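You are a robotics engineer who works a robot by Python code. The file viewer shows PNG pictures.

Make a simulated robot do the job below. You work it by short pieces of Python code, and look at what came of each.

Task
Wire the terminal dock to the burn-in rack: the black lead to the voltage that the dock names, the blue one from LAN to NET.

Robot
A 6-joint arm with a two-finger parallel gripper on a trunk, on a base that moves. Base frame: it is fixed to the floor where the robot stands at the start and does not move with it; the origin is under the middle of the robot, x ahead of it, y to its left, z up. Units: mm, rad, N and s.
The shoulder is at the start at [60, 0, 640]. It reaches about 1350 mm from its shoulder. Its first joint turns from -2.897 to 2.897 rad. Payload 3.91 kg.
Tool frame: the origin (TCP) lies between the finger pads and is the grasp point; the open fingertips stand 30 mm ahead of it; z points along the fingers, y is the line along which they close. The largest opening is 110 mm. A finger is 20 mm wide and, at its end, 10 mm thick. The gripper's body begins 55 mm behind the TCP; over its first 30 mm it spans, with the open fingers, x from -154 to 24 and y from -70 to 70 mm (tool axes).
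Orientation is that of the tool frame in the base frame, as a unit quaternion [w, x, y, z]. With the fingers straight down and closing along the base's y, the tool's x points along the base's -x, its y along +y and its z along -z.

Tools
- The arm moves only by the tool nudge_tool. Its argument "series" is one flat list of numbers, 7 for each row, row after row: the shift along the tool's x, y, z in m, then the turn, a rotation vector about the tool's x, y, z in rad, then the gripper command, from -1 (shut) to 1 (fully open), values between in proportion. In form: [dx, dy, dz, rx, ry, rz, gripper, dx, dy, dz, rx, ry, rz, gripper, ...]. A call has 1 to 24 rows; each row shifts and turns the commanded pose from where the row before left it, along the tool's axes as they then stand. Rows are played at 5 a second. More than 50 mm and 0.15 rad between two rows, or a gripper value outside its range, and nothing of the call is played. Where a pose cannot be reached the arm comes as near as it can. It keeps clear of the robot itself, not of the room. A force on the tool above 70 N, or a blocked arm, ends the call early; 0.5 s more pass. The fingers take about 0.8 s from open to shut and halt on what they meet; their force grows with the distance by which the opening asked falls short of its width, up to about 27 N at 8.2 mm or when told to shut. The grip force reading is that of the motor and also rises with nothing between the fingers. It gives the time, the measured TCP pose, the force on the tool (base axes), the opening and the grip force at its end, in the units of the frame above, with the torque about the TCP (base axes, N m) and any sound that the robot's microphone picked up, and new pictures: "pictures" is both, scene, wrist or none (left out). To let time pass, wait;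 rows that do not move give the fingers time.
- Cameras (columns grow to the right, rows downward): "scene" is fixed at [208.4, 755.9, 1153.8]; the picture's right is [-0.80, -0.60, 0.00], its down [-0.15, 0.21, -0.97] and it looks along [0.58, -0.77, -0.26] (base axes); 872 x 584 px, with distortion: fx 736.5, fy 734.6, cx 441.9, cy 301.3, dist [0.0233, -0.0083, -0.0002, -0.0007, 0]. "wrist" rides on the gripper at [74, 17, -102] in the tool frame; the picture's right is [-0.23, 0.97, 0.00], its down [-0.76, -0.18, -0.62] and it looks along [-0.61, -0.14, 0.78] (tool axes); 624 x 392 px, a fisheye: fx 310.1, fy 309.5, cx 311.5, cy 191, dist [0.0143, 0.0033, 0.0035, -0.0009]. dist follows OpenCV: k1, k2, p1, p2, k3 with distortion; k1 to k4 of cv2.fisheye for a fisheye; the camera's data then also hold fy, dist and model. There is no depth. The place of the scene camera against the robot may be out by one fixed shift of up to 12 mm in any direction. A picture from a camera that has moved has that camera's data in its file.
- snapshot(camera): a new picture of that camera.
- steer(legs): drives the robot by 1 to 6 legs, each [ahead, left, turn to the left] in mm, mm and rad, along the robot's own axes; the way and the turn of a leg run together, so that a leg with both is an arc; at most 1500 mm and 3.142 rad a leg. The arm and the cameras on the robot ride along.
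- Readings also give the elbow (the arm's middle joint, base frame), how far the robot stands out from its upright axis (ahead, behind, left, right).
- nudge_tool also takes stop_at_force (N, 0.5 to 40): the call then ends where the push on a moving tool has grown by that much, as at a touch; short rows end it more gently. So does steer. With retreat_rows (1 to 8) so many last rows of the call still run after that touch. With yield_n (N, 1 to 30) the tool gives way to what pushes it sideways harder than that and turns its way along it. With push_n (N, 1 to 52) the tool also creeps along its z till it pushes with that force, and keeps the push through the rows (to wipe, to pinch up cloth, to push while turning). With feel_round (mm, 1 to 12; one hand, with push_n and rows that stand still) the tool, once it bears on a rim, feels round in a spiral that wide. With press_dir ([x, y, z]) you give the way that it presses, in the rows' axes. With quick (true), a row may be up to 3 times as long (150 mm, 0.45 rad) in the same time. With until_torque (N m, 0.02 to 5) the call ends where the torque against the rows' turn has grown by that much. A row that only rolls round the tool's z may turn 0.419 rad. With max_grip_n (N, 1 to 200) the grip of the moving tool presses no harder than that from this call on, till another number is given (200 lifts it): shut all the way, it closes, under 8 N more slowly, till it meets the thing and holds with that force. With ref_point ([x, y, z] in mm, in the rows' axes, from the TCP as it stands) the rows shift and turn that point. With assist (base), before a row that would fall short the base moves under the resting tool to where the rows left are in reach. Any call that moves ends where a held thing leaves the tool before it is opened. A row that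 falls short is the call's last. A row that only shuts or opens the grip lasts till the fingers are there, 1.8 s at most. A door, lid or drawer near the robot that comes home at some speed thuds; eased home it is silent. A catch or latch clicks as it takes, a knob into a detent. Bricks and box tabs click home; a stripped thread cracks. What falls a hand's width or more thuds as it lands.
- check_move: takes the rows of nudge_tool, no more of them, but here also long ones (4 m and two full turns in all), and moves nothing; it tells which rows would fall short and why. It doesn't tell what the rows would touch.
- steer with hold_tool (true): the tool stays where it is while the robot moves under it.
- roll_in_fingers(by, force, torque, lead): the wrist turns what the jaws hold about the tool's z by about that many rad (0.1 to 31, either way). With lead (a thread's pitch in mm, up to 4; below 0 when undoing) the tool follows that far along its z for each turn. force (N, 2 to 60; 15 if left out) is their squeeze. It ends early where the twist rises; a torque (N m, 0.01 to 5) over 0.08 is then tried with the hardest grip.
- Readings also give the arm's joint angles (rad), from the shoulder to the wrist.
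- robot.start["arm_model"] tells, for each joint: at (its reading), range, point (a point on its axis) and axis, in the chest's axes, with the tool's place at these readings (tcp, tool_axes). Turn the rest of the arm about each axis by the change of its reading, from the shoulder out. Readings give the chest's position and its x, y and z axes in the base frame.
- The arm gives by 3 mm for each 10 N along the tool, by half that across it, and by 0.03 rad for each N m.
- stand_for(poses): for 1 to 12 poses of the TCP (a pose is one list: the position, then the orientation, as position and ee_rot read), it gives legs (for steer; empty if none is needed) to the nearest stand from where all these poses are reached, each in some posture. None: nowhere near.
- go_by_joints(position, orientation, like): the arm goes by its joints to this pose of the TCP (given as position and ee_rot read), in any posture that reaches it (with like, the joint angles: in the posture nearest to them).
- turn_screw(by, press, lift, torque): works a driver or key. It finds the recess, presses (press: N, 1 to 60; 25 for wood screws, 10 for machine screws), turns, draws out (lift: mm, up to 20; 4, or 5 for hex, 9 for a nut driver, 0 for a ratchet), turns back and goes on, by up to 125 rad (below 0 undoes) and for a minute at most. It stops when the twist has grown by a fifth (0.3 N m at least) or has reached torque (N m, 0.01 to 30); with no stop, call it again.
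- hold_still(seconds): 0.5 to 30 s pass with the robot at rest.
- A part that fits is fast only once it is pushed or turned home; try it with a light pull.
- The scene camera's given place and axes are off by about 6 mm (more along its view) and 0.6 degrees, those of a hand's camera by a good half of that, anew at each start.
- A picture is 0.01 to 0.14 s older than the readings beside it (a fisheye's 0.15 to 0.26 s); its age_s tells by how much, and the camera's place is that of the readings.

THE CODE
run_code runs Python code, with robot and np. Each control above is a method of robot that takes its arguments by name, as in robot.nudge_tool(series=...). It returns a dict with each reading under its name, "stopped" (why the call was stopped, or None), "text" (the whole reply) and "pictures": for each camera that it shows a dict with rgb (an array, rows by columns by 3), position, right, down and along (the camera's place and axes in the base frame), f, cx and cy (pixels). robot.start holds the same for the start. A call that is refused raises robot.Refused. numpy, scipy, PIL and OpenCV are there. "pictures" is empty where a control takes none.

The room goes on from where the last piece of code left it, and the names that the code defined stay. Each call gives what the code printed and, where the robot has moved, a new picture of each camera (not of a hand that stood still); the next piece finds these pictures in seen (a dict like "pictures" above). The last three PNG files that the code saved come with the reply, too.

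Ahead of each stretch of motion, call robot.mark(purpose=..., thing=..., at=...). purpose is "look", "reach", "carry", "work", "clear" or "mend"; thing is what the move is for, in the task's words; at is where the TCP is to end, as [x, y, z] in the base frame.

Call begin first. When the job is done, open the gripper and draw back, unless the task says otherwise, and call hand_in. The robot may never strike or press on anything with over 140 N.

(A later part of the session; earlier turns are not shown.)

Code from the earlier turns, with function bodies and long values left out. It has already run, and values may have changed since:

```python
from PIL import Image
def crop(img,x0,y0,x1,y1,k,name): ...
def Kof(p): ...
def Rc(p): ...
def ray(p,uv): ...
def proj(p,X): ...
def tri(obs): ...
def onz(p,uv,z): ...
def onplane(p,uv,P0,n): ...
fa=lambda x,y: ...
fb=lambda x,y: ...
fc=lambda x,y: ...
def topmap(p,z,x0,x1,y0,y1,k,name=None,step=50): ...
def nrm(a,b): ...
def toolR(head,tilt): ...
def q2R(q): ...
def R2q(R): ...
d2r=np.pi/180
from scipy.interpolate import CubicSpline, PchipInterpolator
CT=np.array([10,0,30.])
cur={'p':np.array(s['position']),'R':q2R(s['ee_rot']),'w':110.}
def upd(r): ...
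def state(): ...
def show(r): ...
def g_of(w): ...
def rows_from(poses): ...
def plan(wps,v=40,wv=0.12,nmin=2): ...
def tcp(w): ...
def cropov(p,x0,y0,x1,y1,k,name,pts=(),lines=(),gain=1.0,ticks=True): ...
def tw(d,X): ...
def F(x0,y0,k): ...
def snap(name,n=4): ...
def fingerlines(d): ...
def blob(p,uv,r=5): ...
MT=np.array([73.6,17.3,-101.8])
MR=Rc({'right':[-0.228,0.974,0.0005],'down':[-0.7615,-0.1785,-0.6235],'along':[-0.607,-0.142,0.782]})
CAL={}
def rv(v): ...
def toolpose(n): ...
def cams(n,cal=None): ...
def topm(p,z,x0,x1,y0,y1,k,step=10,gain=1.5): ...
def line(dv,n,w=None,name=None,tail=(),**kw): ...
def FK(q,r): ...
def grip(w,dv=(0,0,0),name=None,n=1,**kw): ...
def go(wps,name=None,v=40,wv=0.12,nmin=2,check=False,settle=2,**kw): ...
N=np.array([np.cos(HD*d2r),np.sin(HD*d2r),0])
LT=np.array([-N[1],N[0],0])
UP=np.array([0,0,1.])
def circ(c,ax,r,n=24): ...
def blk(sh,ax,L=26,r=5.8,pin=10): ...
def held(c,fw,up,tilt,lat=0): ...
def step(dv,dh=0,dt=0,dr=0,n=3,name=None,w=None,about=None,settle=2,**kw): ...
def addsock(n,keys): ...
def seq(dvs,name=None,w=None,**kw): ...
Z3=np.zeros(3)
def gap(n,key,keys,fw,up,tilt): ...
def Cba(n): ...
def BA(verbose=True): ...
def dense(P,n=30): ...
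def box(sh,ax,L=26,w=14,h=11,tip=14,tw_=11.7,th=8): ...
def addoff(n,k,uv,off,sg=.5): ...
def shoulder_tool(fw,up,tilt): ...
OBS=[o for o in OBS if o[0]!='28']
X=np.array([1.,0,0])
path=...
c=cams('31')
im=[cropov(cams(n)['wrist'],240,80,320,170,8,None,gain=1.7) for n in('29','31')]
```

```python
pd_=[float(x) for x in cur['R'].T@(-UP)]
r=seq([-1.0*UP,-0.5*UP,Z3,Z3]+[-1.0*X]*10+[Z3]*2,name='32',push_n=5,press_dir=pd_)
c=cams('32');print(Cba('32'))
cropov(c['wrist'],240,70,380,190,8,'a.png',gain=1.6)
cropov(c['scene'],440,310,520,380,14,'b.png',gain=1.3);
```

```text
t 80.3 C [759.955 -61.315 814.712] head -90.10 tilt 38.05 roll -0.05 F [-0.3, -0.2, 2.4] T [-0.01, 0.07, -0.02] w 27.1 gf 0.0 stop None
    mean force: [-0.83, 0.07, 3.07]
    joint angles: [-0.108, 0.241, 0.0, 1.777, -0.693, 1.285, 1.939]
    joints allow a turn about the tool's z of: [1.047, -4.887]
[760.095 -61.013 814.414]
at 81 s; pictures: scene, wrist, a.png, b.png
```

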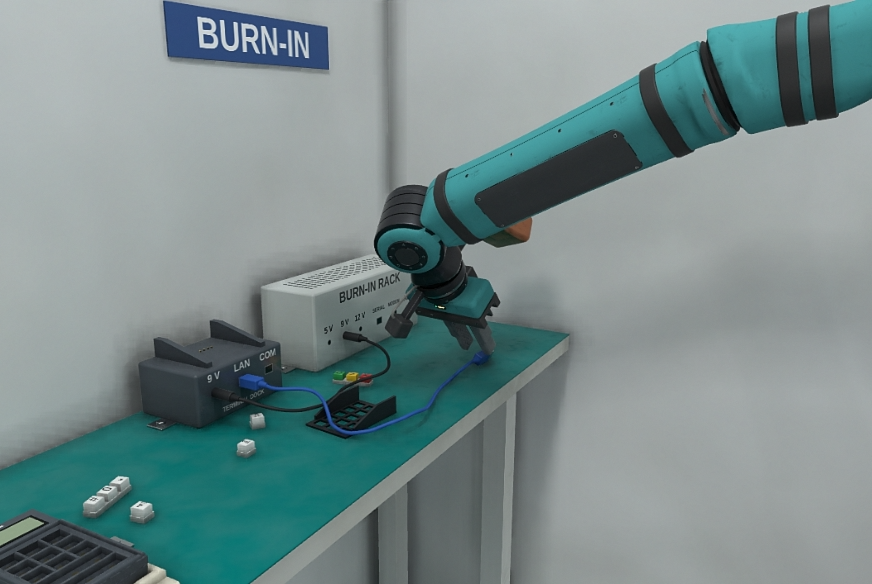

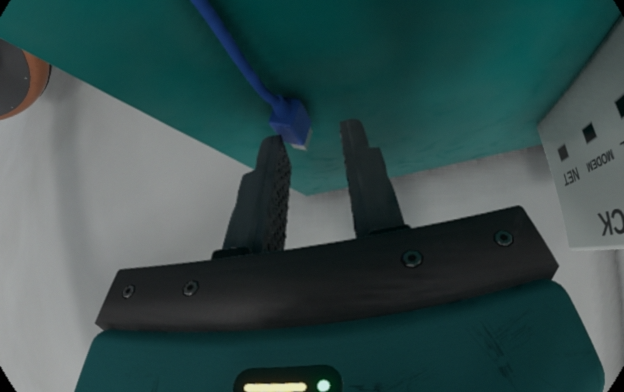

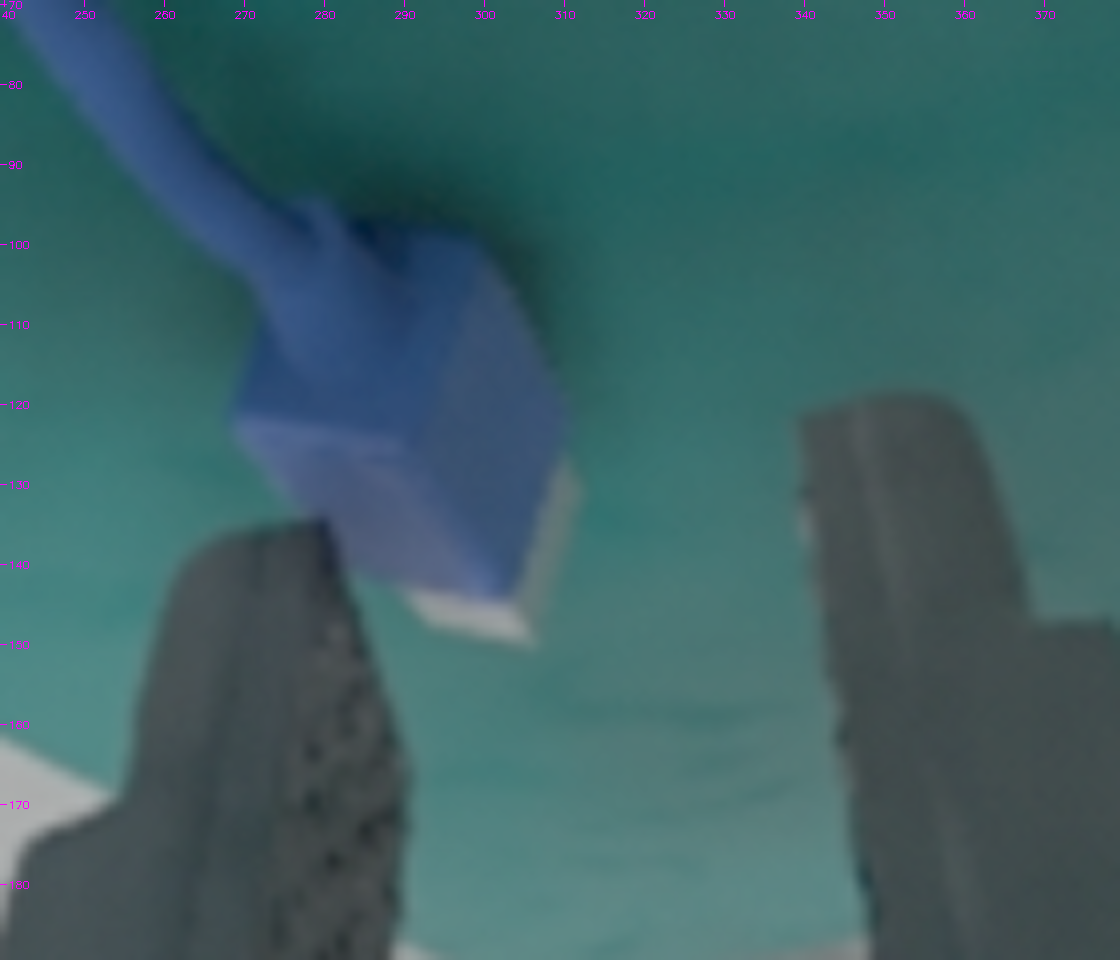

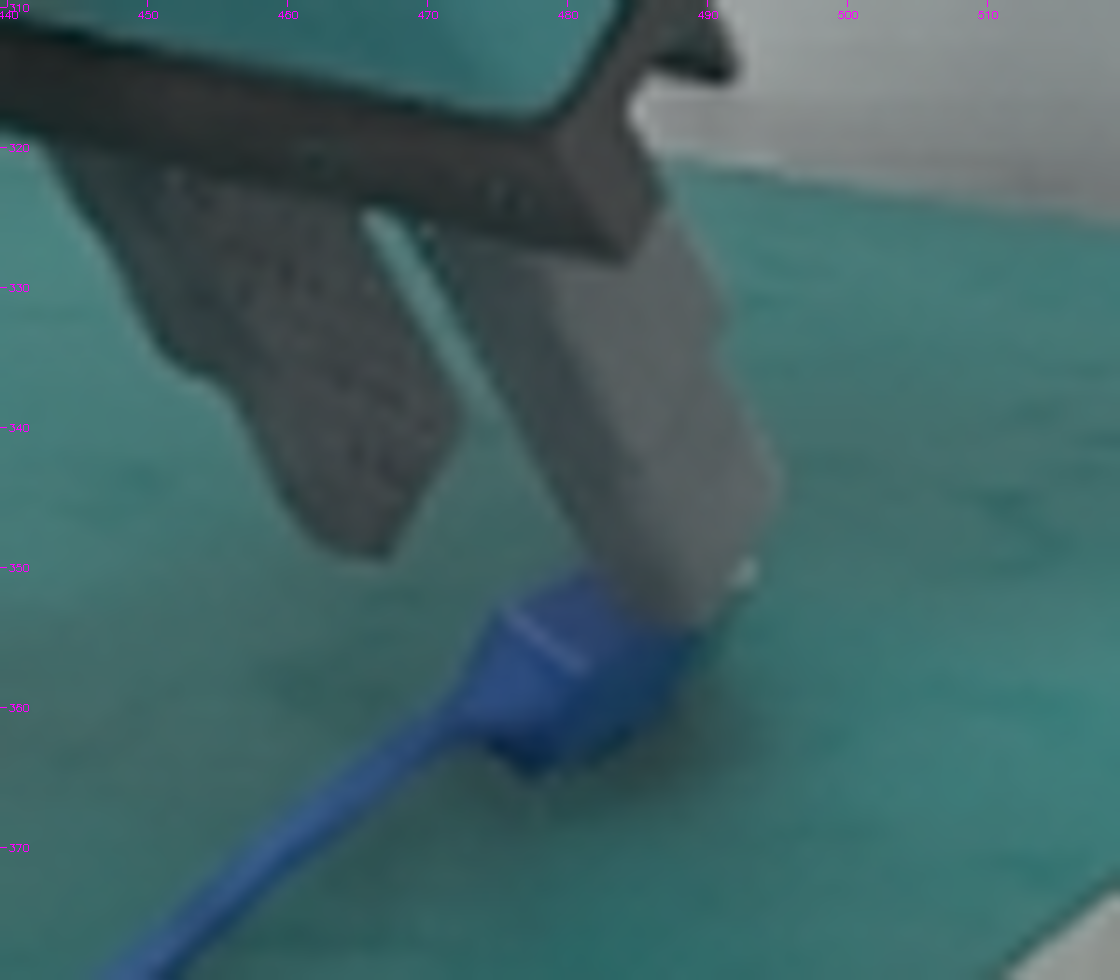

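```python
pd_=[float(x) for x in cur['R'].T@(-UP)]
st=[(-1.2,-0.8),(-1.5,-0.8),(-1.5,-1.0),(-1.4,-1.3),(-1.2,-1.6),(-0.8,-1.8),(-0.4,-1.6)]
r=seq([a*X+b*UP for a,b in st],name='33',push_n=4,press_dir=pd_)
c=cams('33');print(Cba('33'))
cropov(c['wrist'],240,70,380,190,8,'a.png',gain=1.6)
cropov(c['scene'],440,310,520,380,14,'b.png',gain=1.3);
```

```text
t 82.5 C [751.5   -62.361 804.593] head -90.00 tilt 37.95 roll 0.00 F [0.9, -0.4, 1.1] T [0.03, -0.01, -0.04] w 26.9 gf 0.0 stop None
    joint angles: [-0.11, 0.236, 0.0, 1.805, -0.696, 1.267, 1.955]
    joints allow a turn about the tool's z of: [1.047, -4.887]
[752.086 -61.491 804.009]
at 83 s; pictures: scene, wrist, a.png, b.png
```

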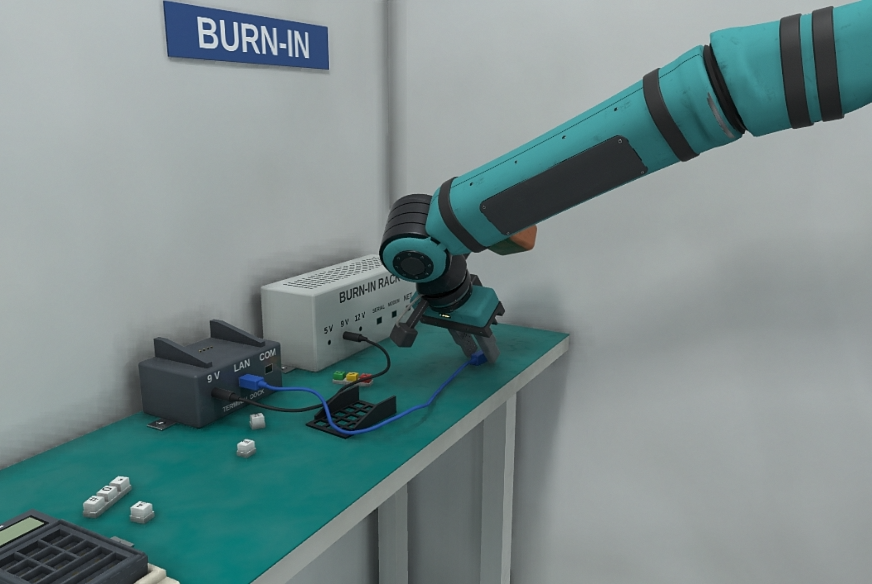

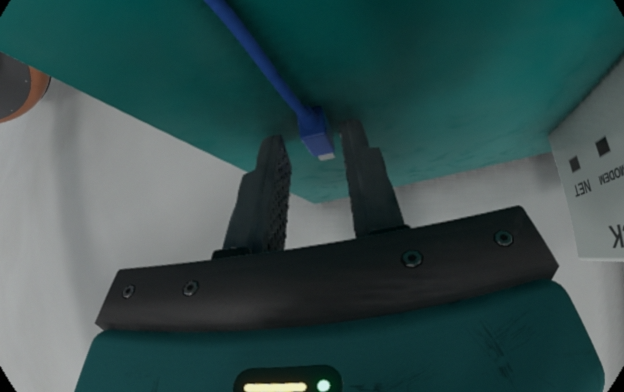

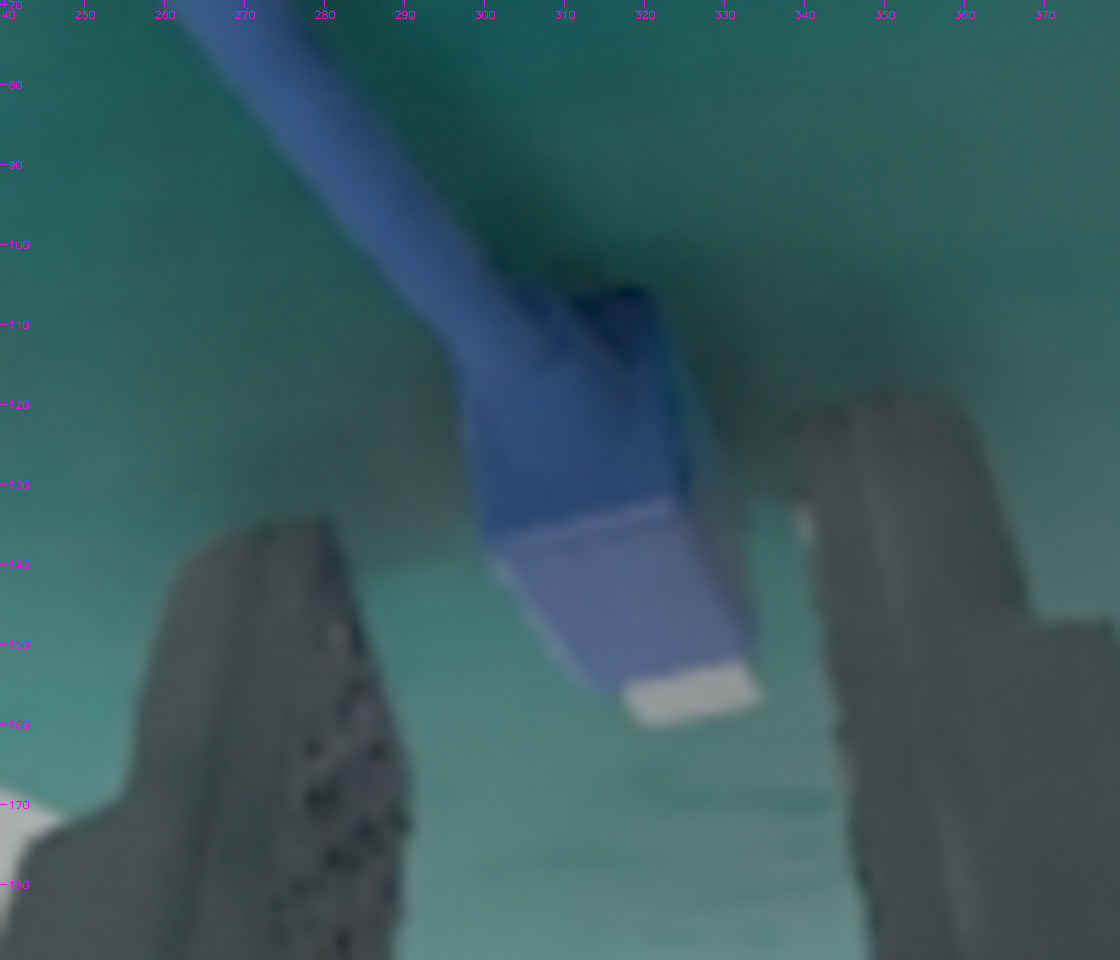

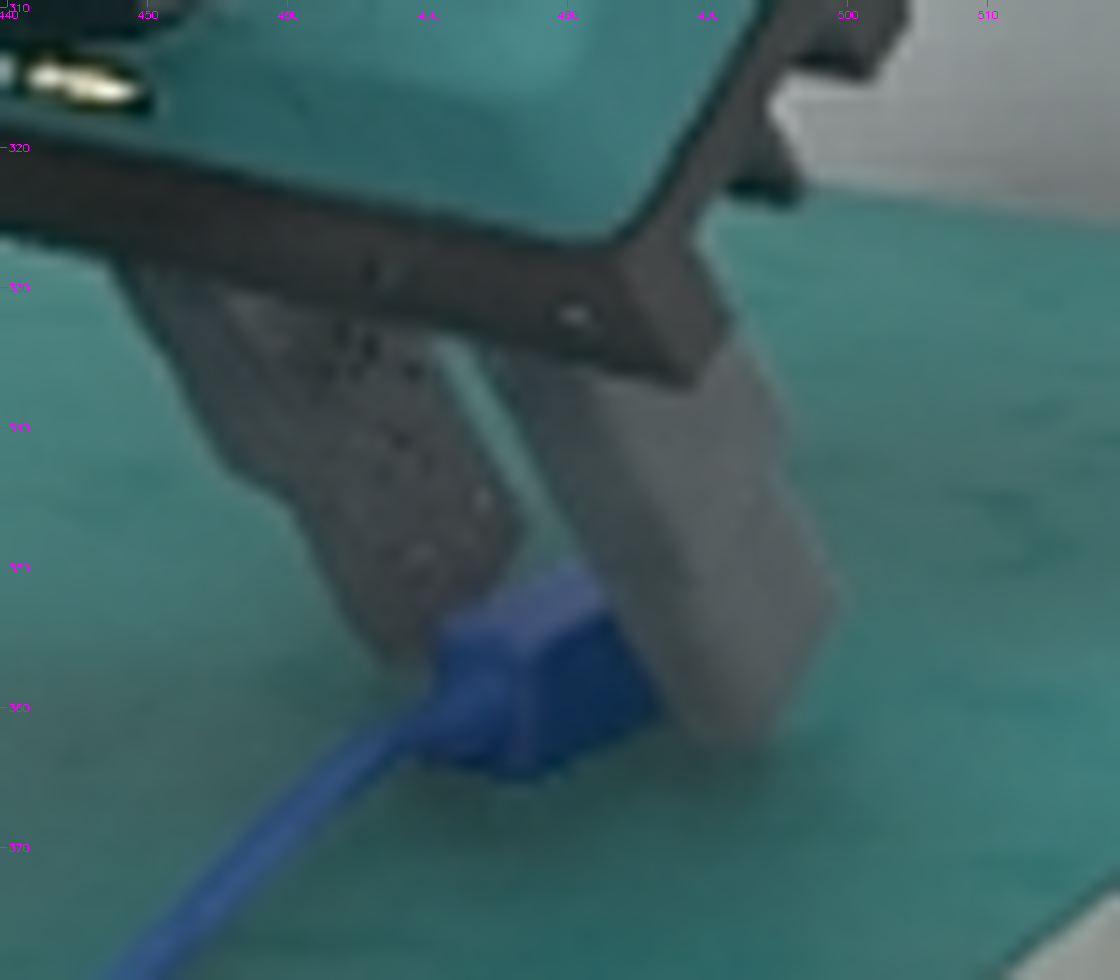

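```python
def stretch(p,x0,y0,x1,y1,k):
    q=dict(p);g=p['rgb'][y0:y1,x0:x1].astype(float);lo,hi=np.percentile(g,[2,99]);q['rgb']=np.clip((p['rgb']-lo)/(hi-lo)*255,0,255);return cropov(q,x0,y0,x1,y1,k,None)
Image.fromarray(np.hstack([stretch(cams('0')['scene'],360,160,430,270,6),stretch(cams('1')['wrist'],230,170,300,280,6),stretch(cams('4')['wrist'],554,90,624,200,6)])).save('a.png')
c=cams('33')
cropov(c['scene'],230,330,510,450,5,'b.png',gain=1.4)
cropov(cams('32')['scene'],230,330,510,450,5,'c.png',gain=1.4)
w0=cams('0')['wrist'];Q=F(90,0,5)
for uv in((228,22),(380,285),(530,545)):
    e=onz(w0,Q(*uv),0);print(e,(e-CAL['P']['corner'])@LT)
```

```text
[ 235.075 -341.924    0.   ] -7.739988868100265
[ 511.186 -299.315    0.   ] -3.4857894220239727
[ 790.833 -263.435    0.   ] -6.382109503397289
at 83 s; pictures: a.png, b.png, c.png
```

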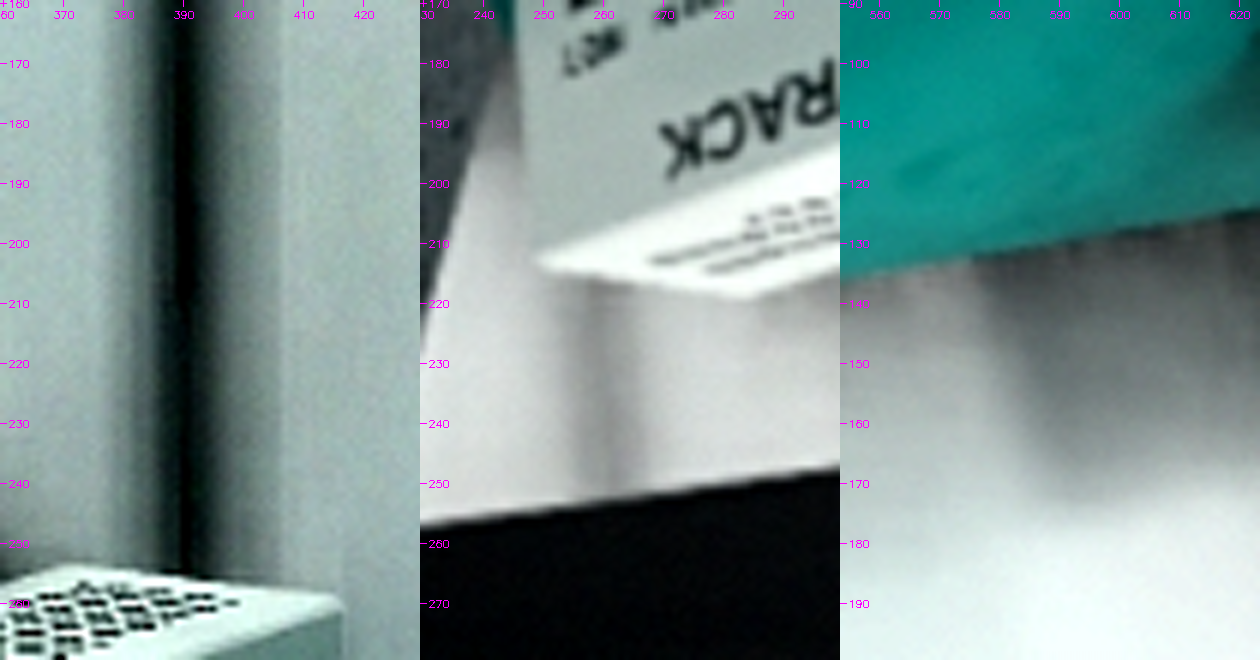

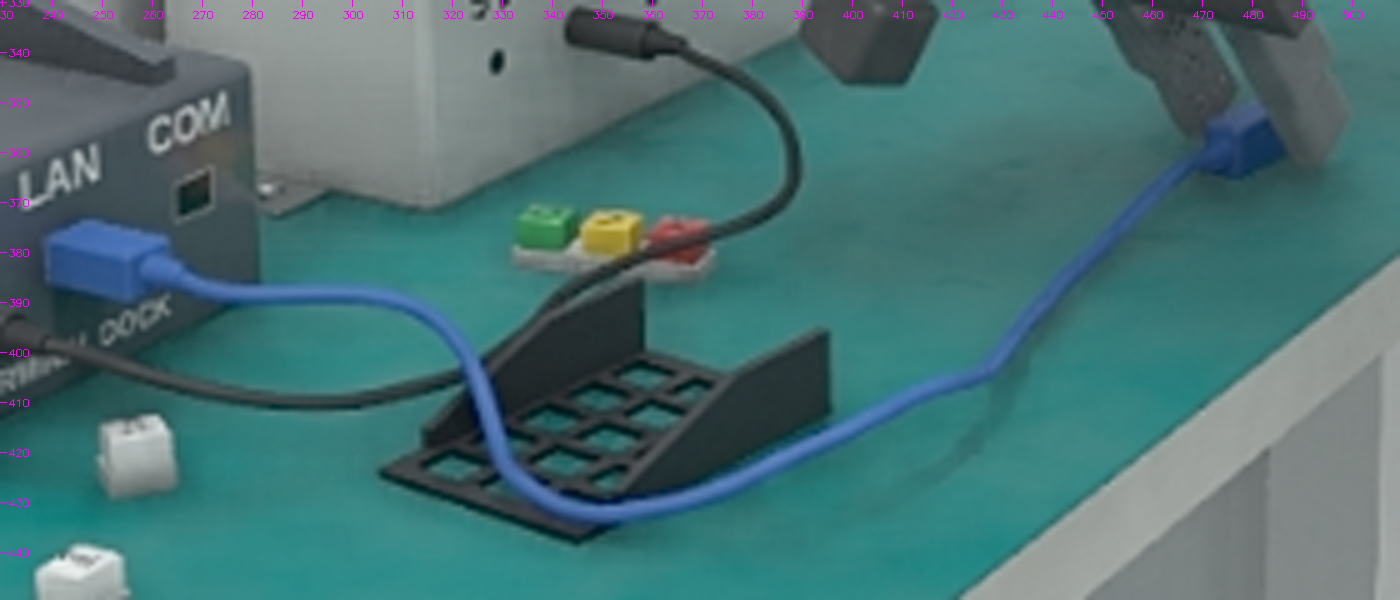

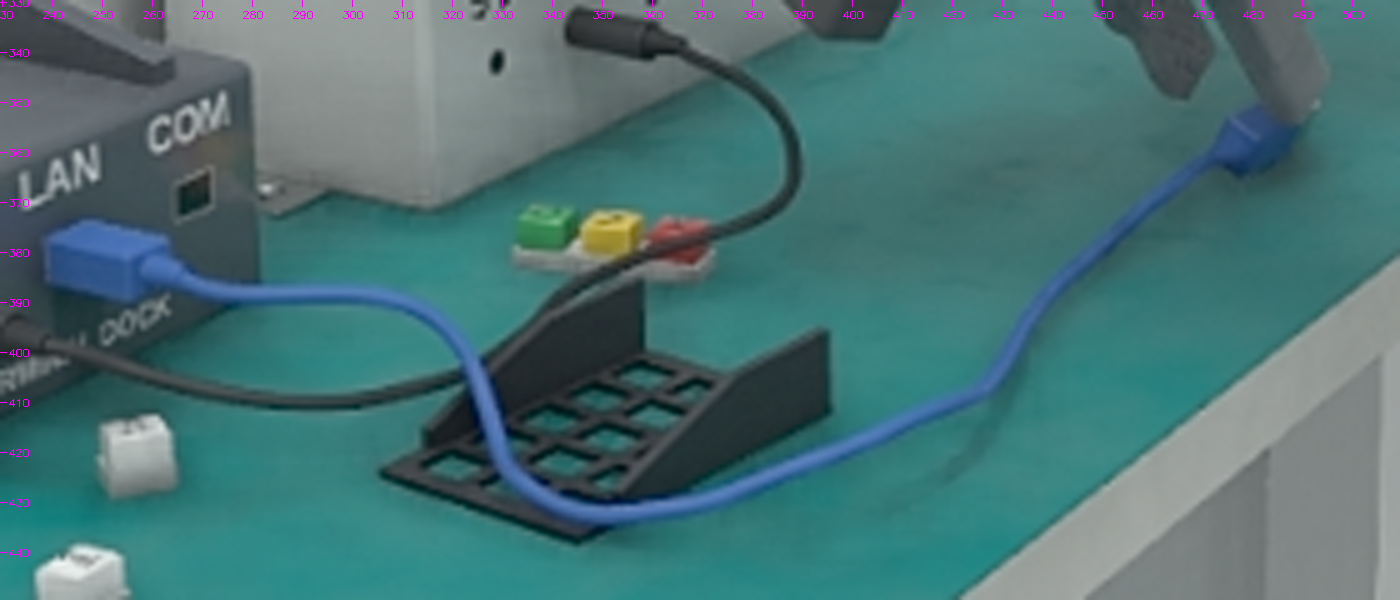

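```python
o1,d1=ray(cams('0')['scene'],(390,210));o2,d2=ray(cams('1')['wrist'],(260.5,235))
t=np.linalg.solve(np.c_[d1[:2],-d2[:2]],(o2-o1)[:2]);RC=o1+t[0]*d1;print('room corner',RC,(RC-CAL['P']['corner'])@LT,(RC-CAL['P']['NET'])@N)
def R3(h,t,ro): return rv(np.array([np.cos(h*d2r),np.sin(h*d2r),0])*ro*d2r)@toolR(h*d2r,t*d2r)
def state3():
    R=cur['R'];y=R[:,1];h=np.arctan2(-y[0],y[1]);f=np.array([np.cos(h),np.sin(h),0]);u=np.cross(f,y)
    return np.r_[cur['p']+R@CT,h/d2r,np.arctan2(R[:,2]@f,-R[:,2]@u)/d2r,np.arcsin(y[2])/d2r,cur['w']]
def plan3(wps,v=40,wv=0.12):
    W=np.array([state3()]+[list(w) for w in wps],float)
    d=np.maximum(np.maximum(np.linalg.norm(np.diff(W[:,:3],axis=0),axis=1)/v,np.linalg.norm(np.diff(W[:,3:6],axis=0),axis=1)*d2r/wv),1e-3)
    u=np.r_[0,np.cumsum(d)];f=PchipInterpolator(u,W);uu=np.linspace(0,u[-1],400);Q=f(uu)
    P=np.array([q[:3]-R3(*q[3:6])@CT for q in Q])
    ds=np.maximum(np.linalg.norm(np.diff(P,axis=0),axis=1)/v,np.linalg.norm(np.diff(Q[:,3:6],axis=0),axis=1)*d2r/wv)+1e-9
    S=np.r_[0,np.cumsum(ds)];n=int(np.ceil(S[-1]+2))
    sp=np.minimum(1,np.minimum(np.arange(1,n+1),np.arange(n,0,-1))/3.);fr=np.cumsum(sp)/sp.sum()
    return [(q[:3]-R3(*q[3:6])@CT,R3(*q[3:6]),q[6]) for q in f(np.interp(fr*S[-1],S,uu))]
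cam_box=[MT+MR@np.array([a,b,c_]) for a in(-15,15) for b in(-15,15) for c_ in(2,-30)]
HULL=np.array([[a,b,c_] for a in(-24,24) for b in(-70,70) for c_ in(-55,-105)]+[[-154,b,c_] for b in(-35,35) for c_ in(-55,-110)]+cam_box,float)
def clear(ps):
    H=np.array([p+HULL@R.T for p,R,w in ps]);print('hull: above bench %.0f, to side wall %.0f, to back wall %.0f'%(H[...,2].min()-800,((H-RC)@LT).min(),((RC-H)@N).min()))
def go3(wps,name=None,v=40,wv=0.12,check=False,settle=2,**kw):
    ps=plan3(wps,v,wv);ps=ps+[ps[-1]]*settle;rows=rows_from(ps);assert len(ps)<=24,len(ps)
    if check: clear(ps);print(len(ps),robot.check_move(series=rows)['text']);return
    r=robot.nudge_tool(series=rows,**kw);cur['w']=ps[-1][2];upd(r);show(r);print('  state',state3())
    if name: snap(name)
    return r
robot.mark(purpose='mend',thing='blue lead: draw it straight and lay its free plug flat',at=tcp([770,-180,807,-92,38]))
R=cur['R'];rows=list(R.T@(2.3*X+3.2*UP)/1000)+[0,0,0,g_of(27)]+[0,0,0,0,0,0,g_of(20)]+[0,0,0,0,0,0,-1]*3
r=robot.nudge_tool(series=[float(x) for x in rows]);cur['w']=0;upd(r);show(r);snap('34')
c=cams('34');a,ax=held(c,16,0,38)
cropov(c['wrist'],240,70,380,190,8,'a.png',gain=1.6,lines=box(a,ax,w=11,h=14,tip=13,tw_=8,th=11.7));
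```

```text
room corner [1048.836 -220.021  972.482] 1.1591572181376517 100.7616408574402
t 84.0 C [753.155 -61.415 807.312] head -90.10 tilt 38.05 roll -0.05 F [-0.9, 0.6, 2.0] T [0.02, 0.0, 0.01] w 10.7 gf 26.8 stop None
    mean force: [0.44, 0.22, 1.48]
    joint angles: [-0.108, 0.237, 0.0, 1.796, -0.696, 1.274, 1.95]
    joints allow a turn about the tool's z of: [1.047, -4.887]
at 84 s; pictures: scene, wrist, a.png
```

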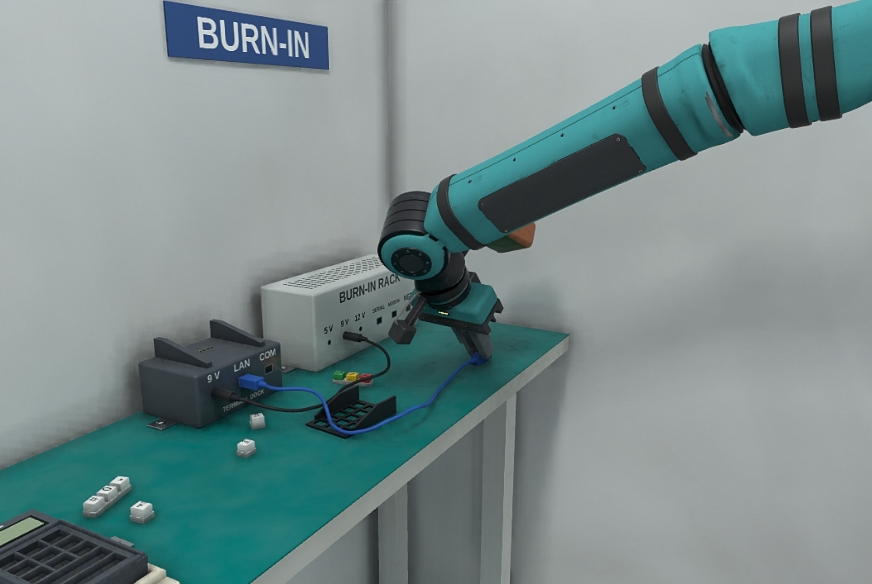

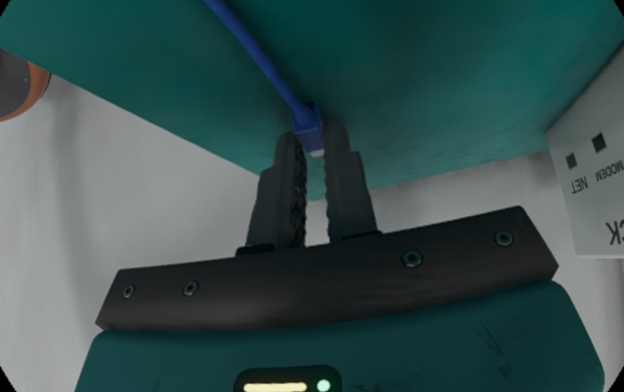

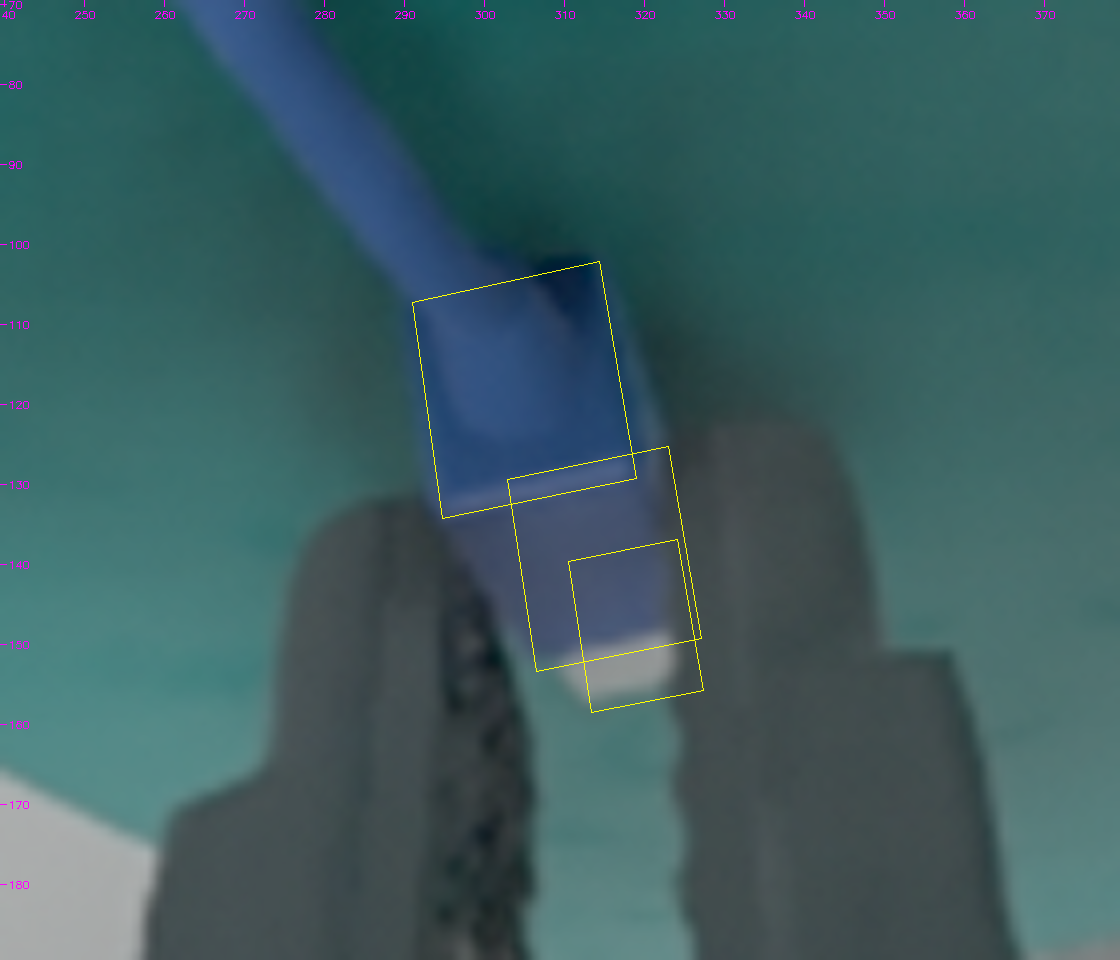

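```python
wp=[[754,-64,862,-90,41,0,0],[757,-100,950,-92,48,0,0],[765,-170,970,-95,54,0,0]]
go3(wp,check=True,v=22)
r=go3(wp,'35',v=22)
c=cams('35')
cropov(c['scene'],200,200,560,450,4,'a.png',gain=1.4);
```

```text
hull: above bench 61, to side wall 54, to back wall 180
14 every row is in reach
t 87.0 C [ 766.557 -169.487  969.825] head -94.97 tilt 54.15 roll -0.10 F [0.0, -0.6, -1.6] T [0.0, 0.02, 0.0] w 10.7 gf 27.4 stop None
    mean force: [0.26, 0.09, 0.01]
    joint angles: [-0.019, 0.222, 0.0, 1.595, -0.939, 1.51, 1.833]
    joints allow a turn about the tool's z of: [1.047, -4.712]
  state [ 766.557 -169.487  969.825  -94.967   54.15    -0.101    0.   ]
at 87 s; pictures: scene, wrist, a.png
```

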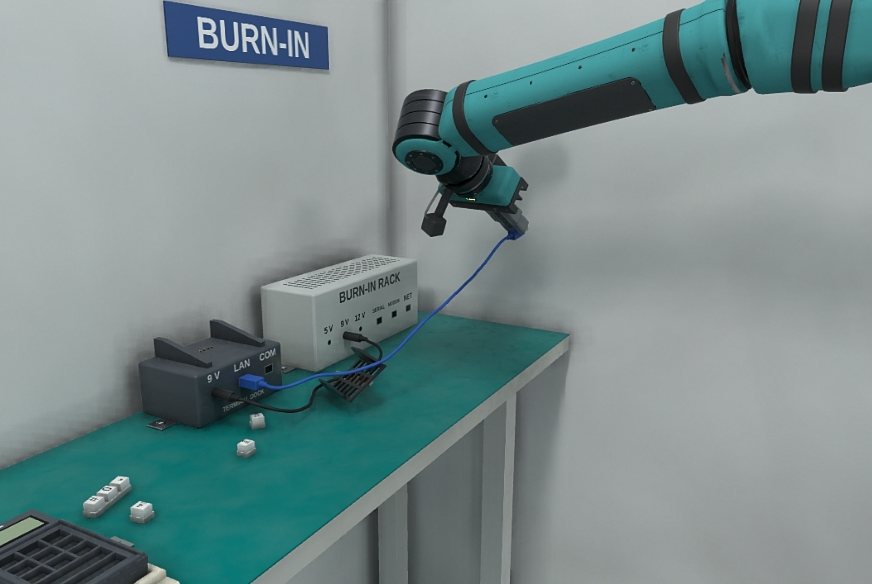

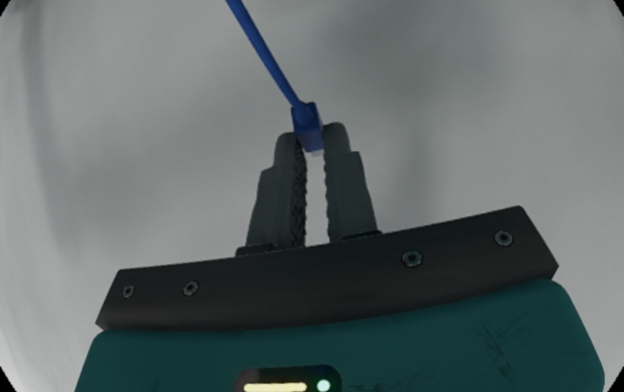

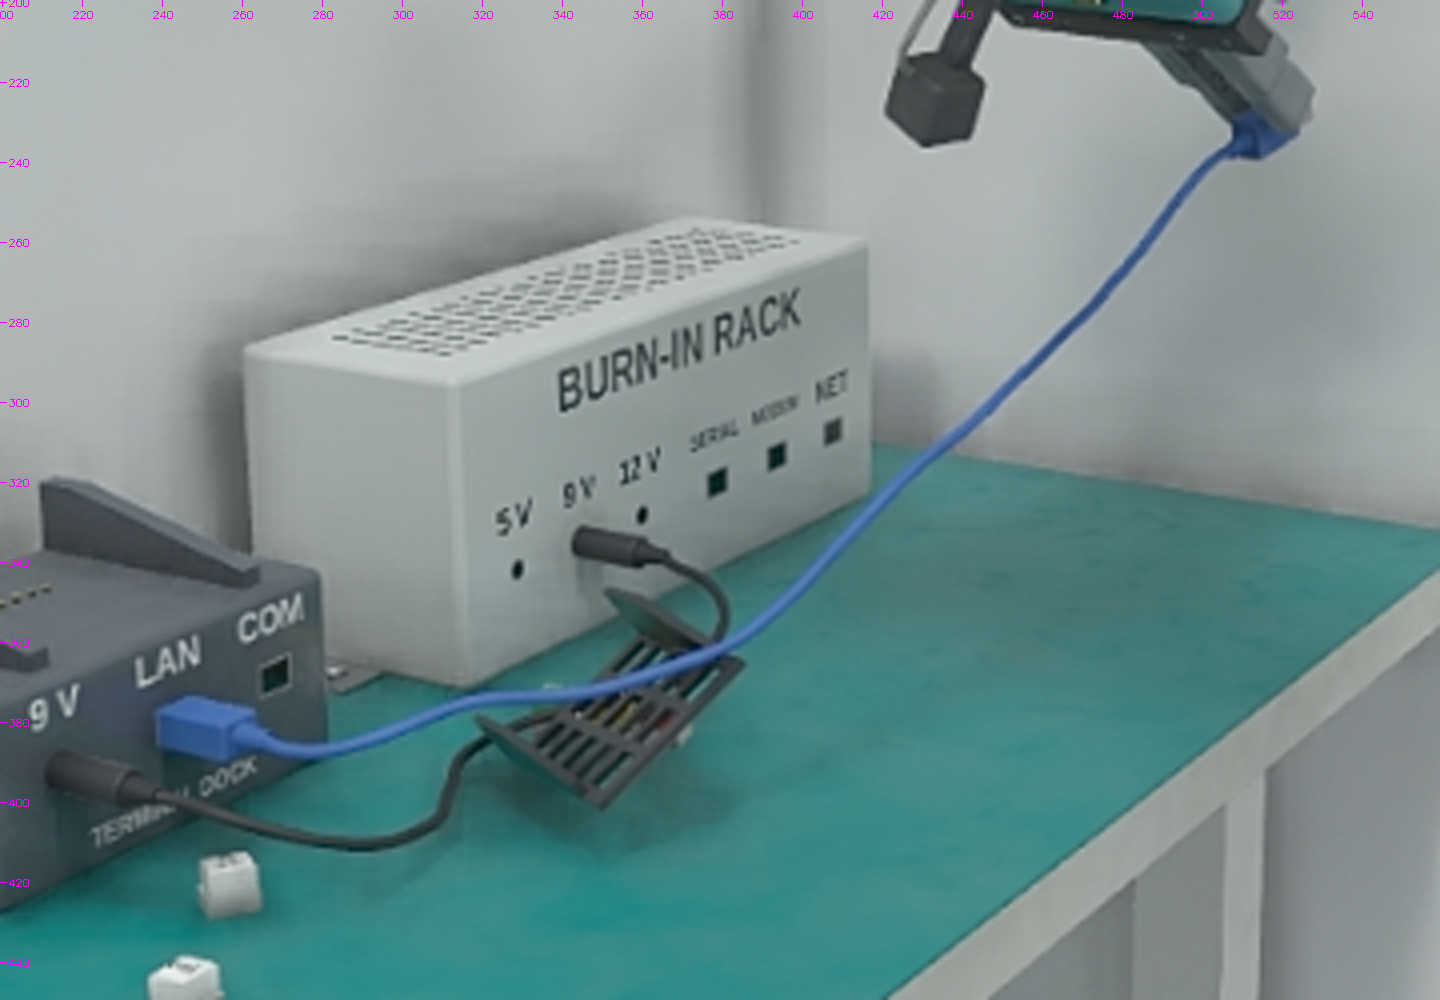

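```python
snap('35',8);c=cams('35')
cropov(c['scene'],295,330,405,420,13,'a.png',gain=1.9)
cropov(cams('11')['scene'],295,360,405,450,13,'b.png',gain=1.9)
cropov(cams('12')['wrist'],125,85,285,175,9,'c.png',gain=1.9);
```

```text
at 87 s; pictures: a.png, b.png, c.png
```

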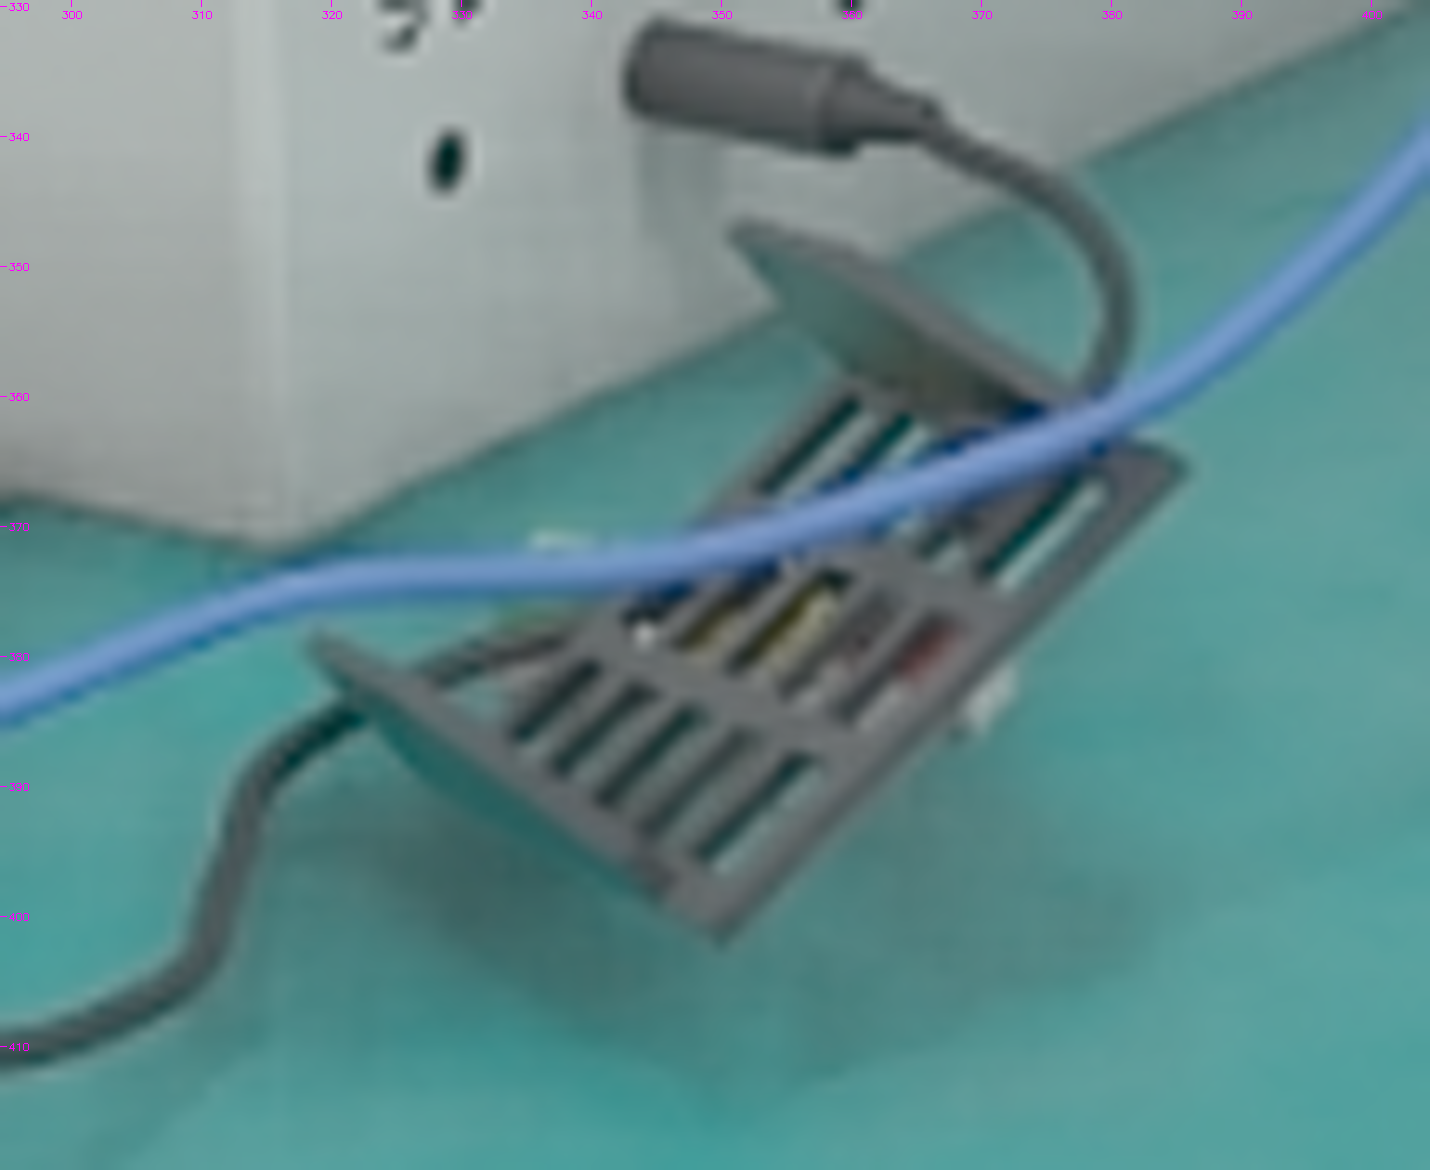

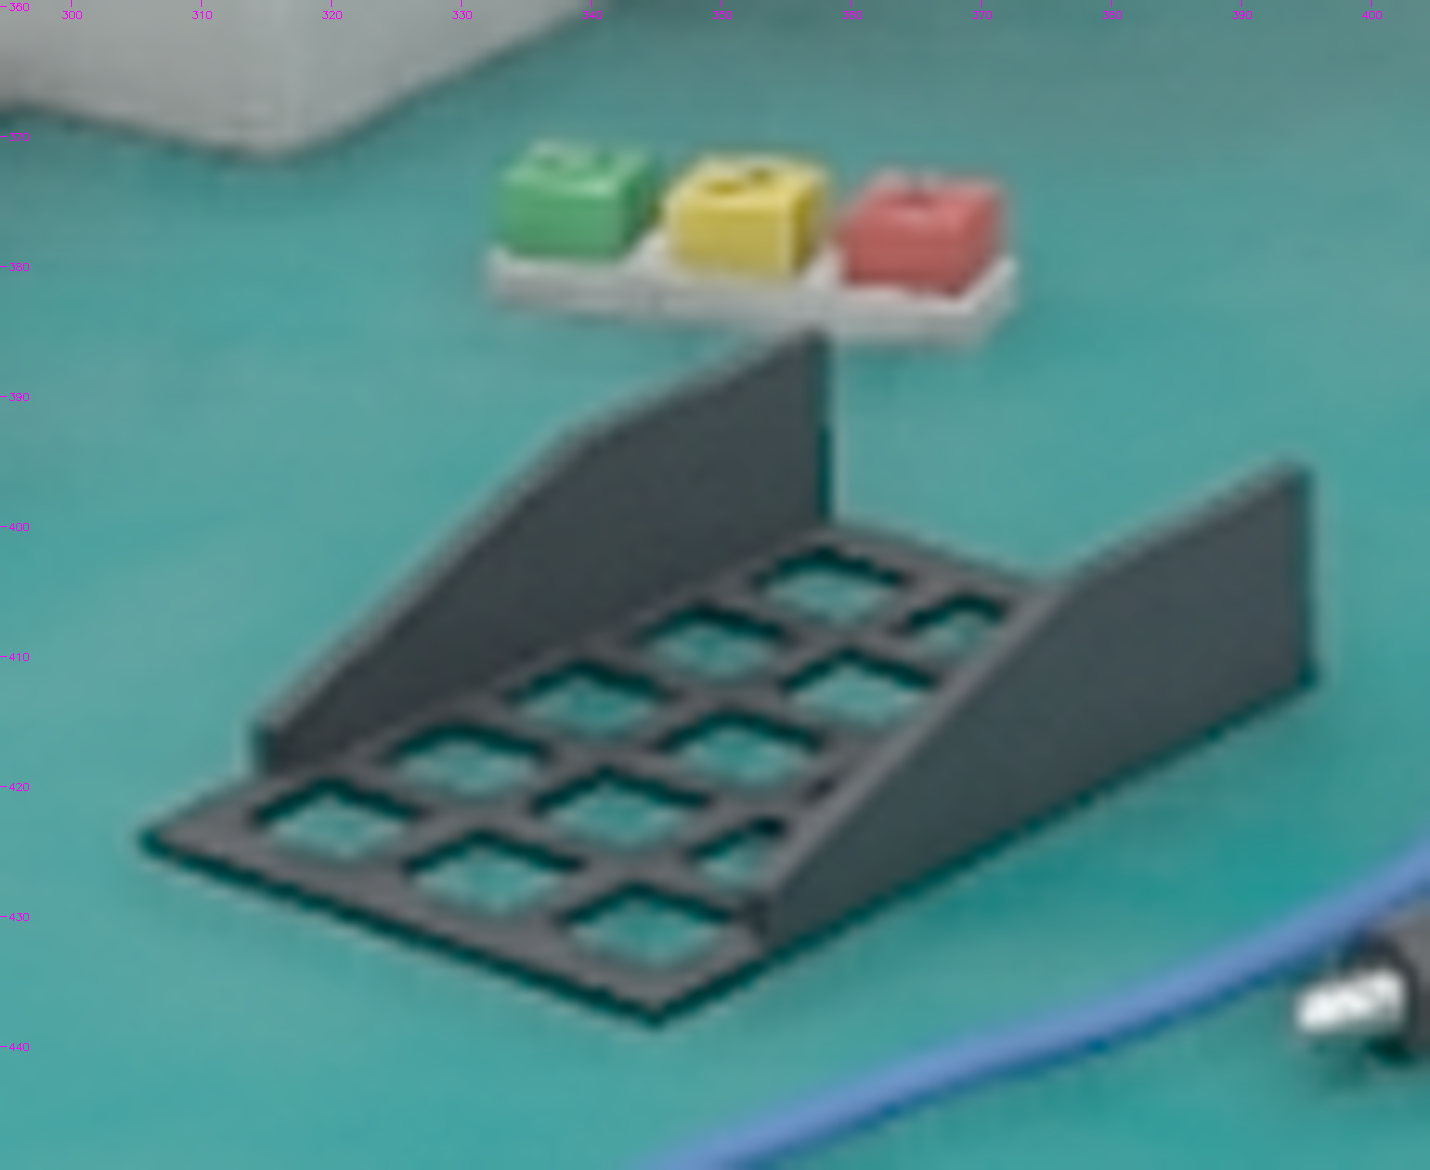

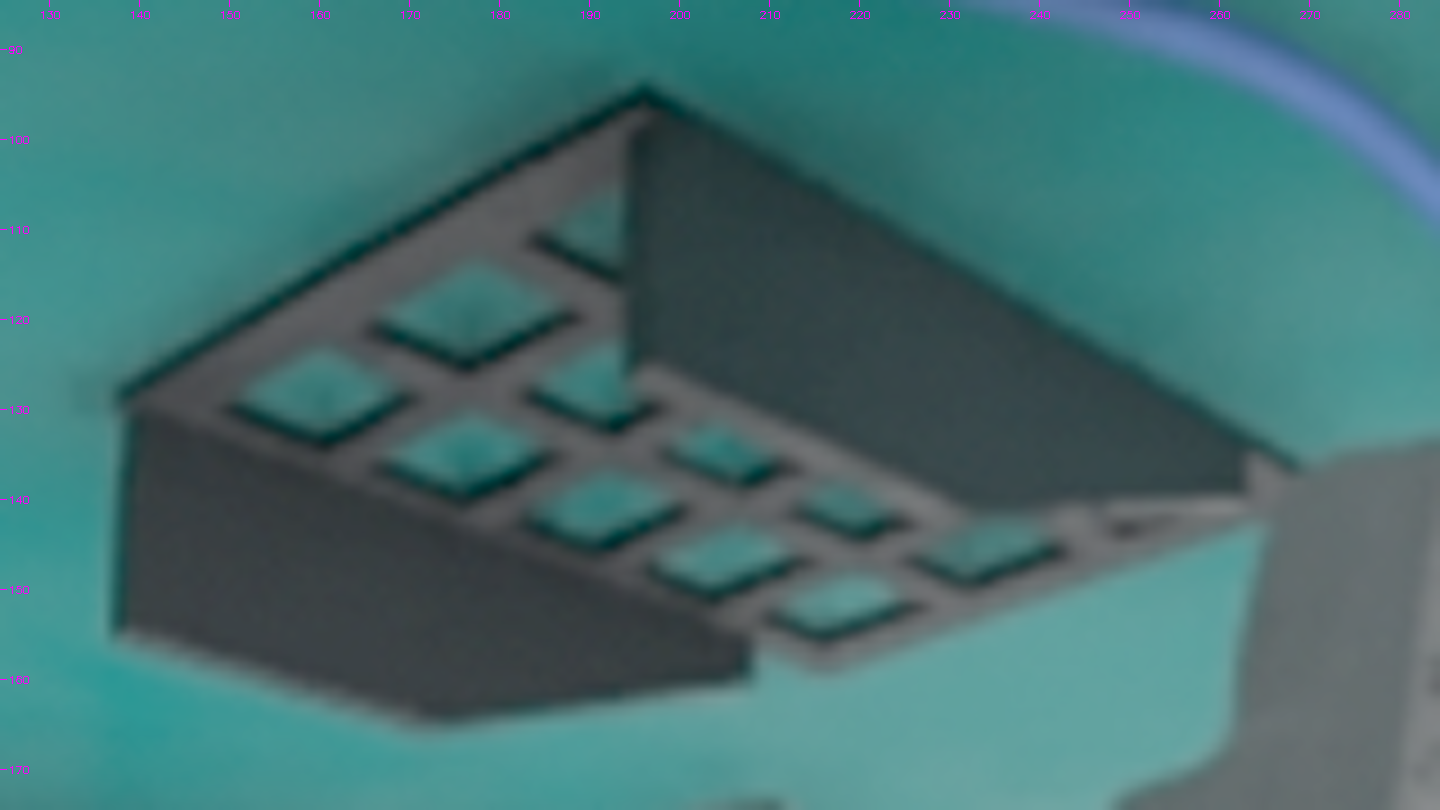

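```python
ga=F(295,330,13);gb=F(295,360,13);gc=F(125,85,9);S11=cams('11')['scene'];W12=cams('12')['wrist']
for k,(a,b) in {'low rear':((137,836),(825,675)),'high rear base':((830,522),(115,405)),'high front base':((1318,688),(647,84)),'high rear top':((822,330),(113,640)),'high front top':((1297,462),(635,372)),'knee rear':((580,428),(428,728)),'knee front':((1065,580),(975,515)),'start rear':((255,722),(752,684)),'start front':((757,895),(1245,500))}.items():
    print(k,*tri([(S11,gb(*a)),(W12,gc(*b))]))
print('low front',onz(S11,gb(655,1015),801.5))
```

```text
low rear [789.702 232.019 802.039] [0.2, 0.2]
high rear base [790.843 143.908 802.222] [0.5, 0.5]
high front base [732.448 142.786 800.402] [0.3, 0.3]
high rear top [790.434 144.843 821.782] [0.5, 0.5]
high front top [733.93  143.408 821.71 ] [0.1, 0.1]
knee rear [789.561 177.208 821.857] [0.2, 0.2]
knee front [731.626 176.995 821.839] [0.3, 0.3]
start rear [788.506 218.666 807.625] [0.5, 0.5]
start front [731.123 216.76  807.088] [0.1, 0.1]
low front [730.192 230.159 801.5  ]
at 87 s; pictures: none, as the robot has not moved
```

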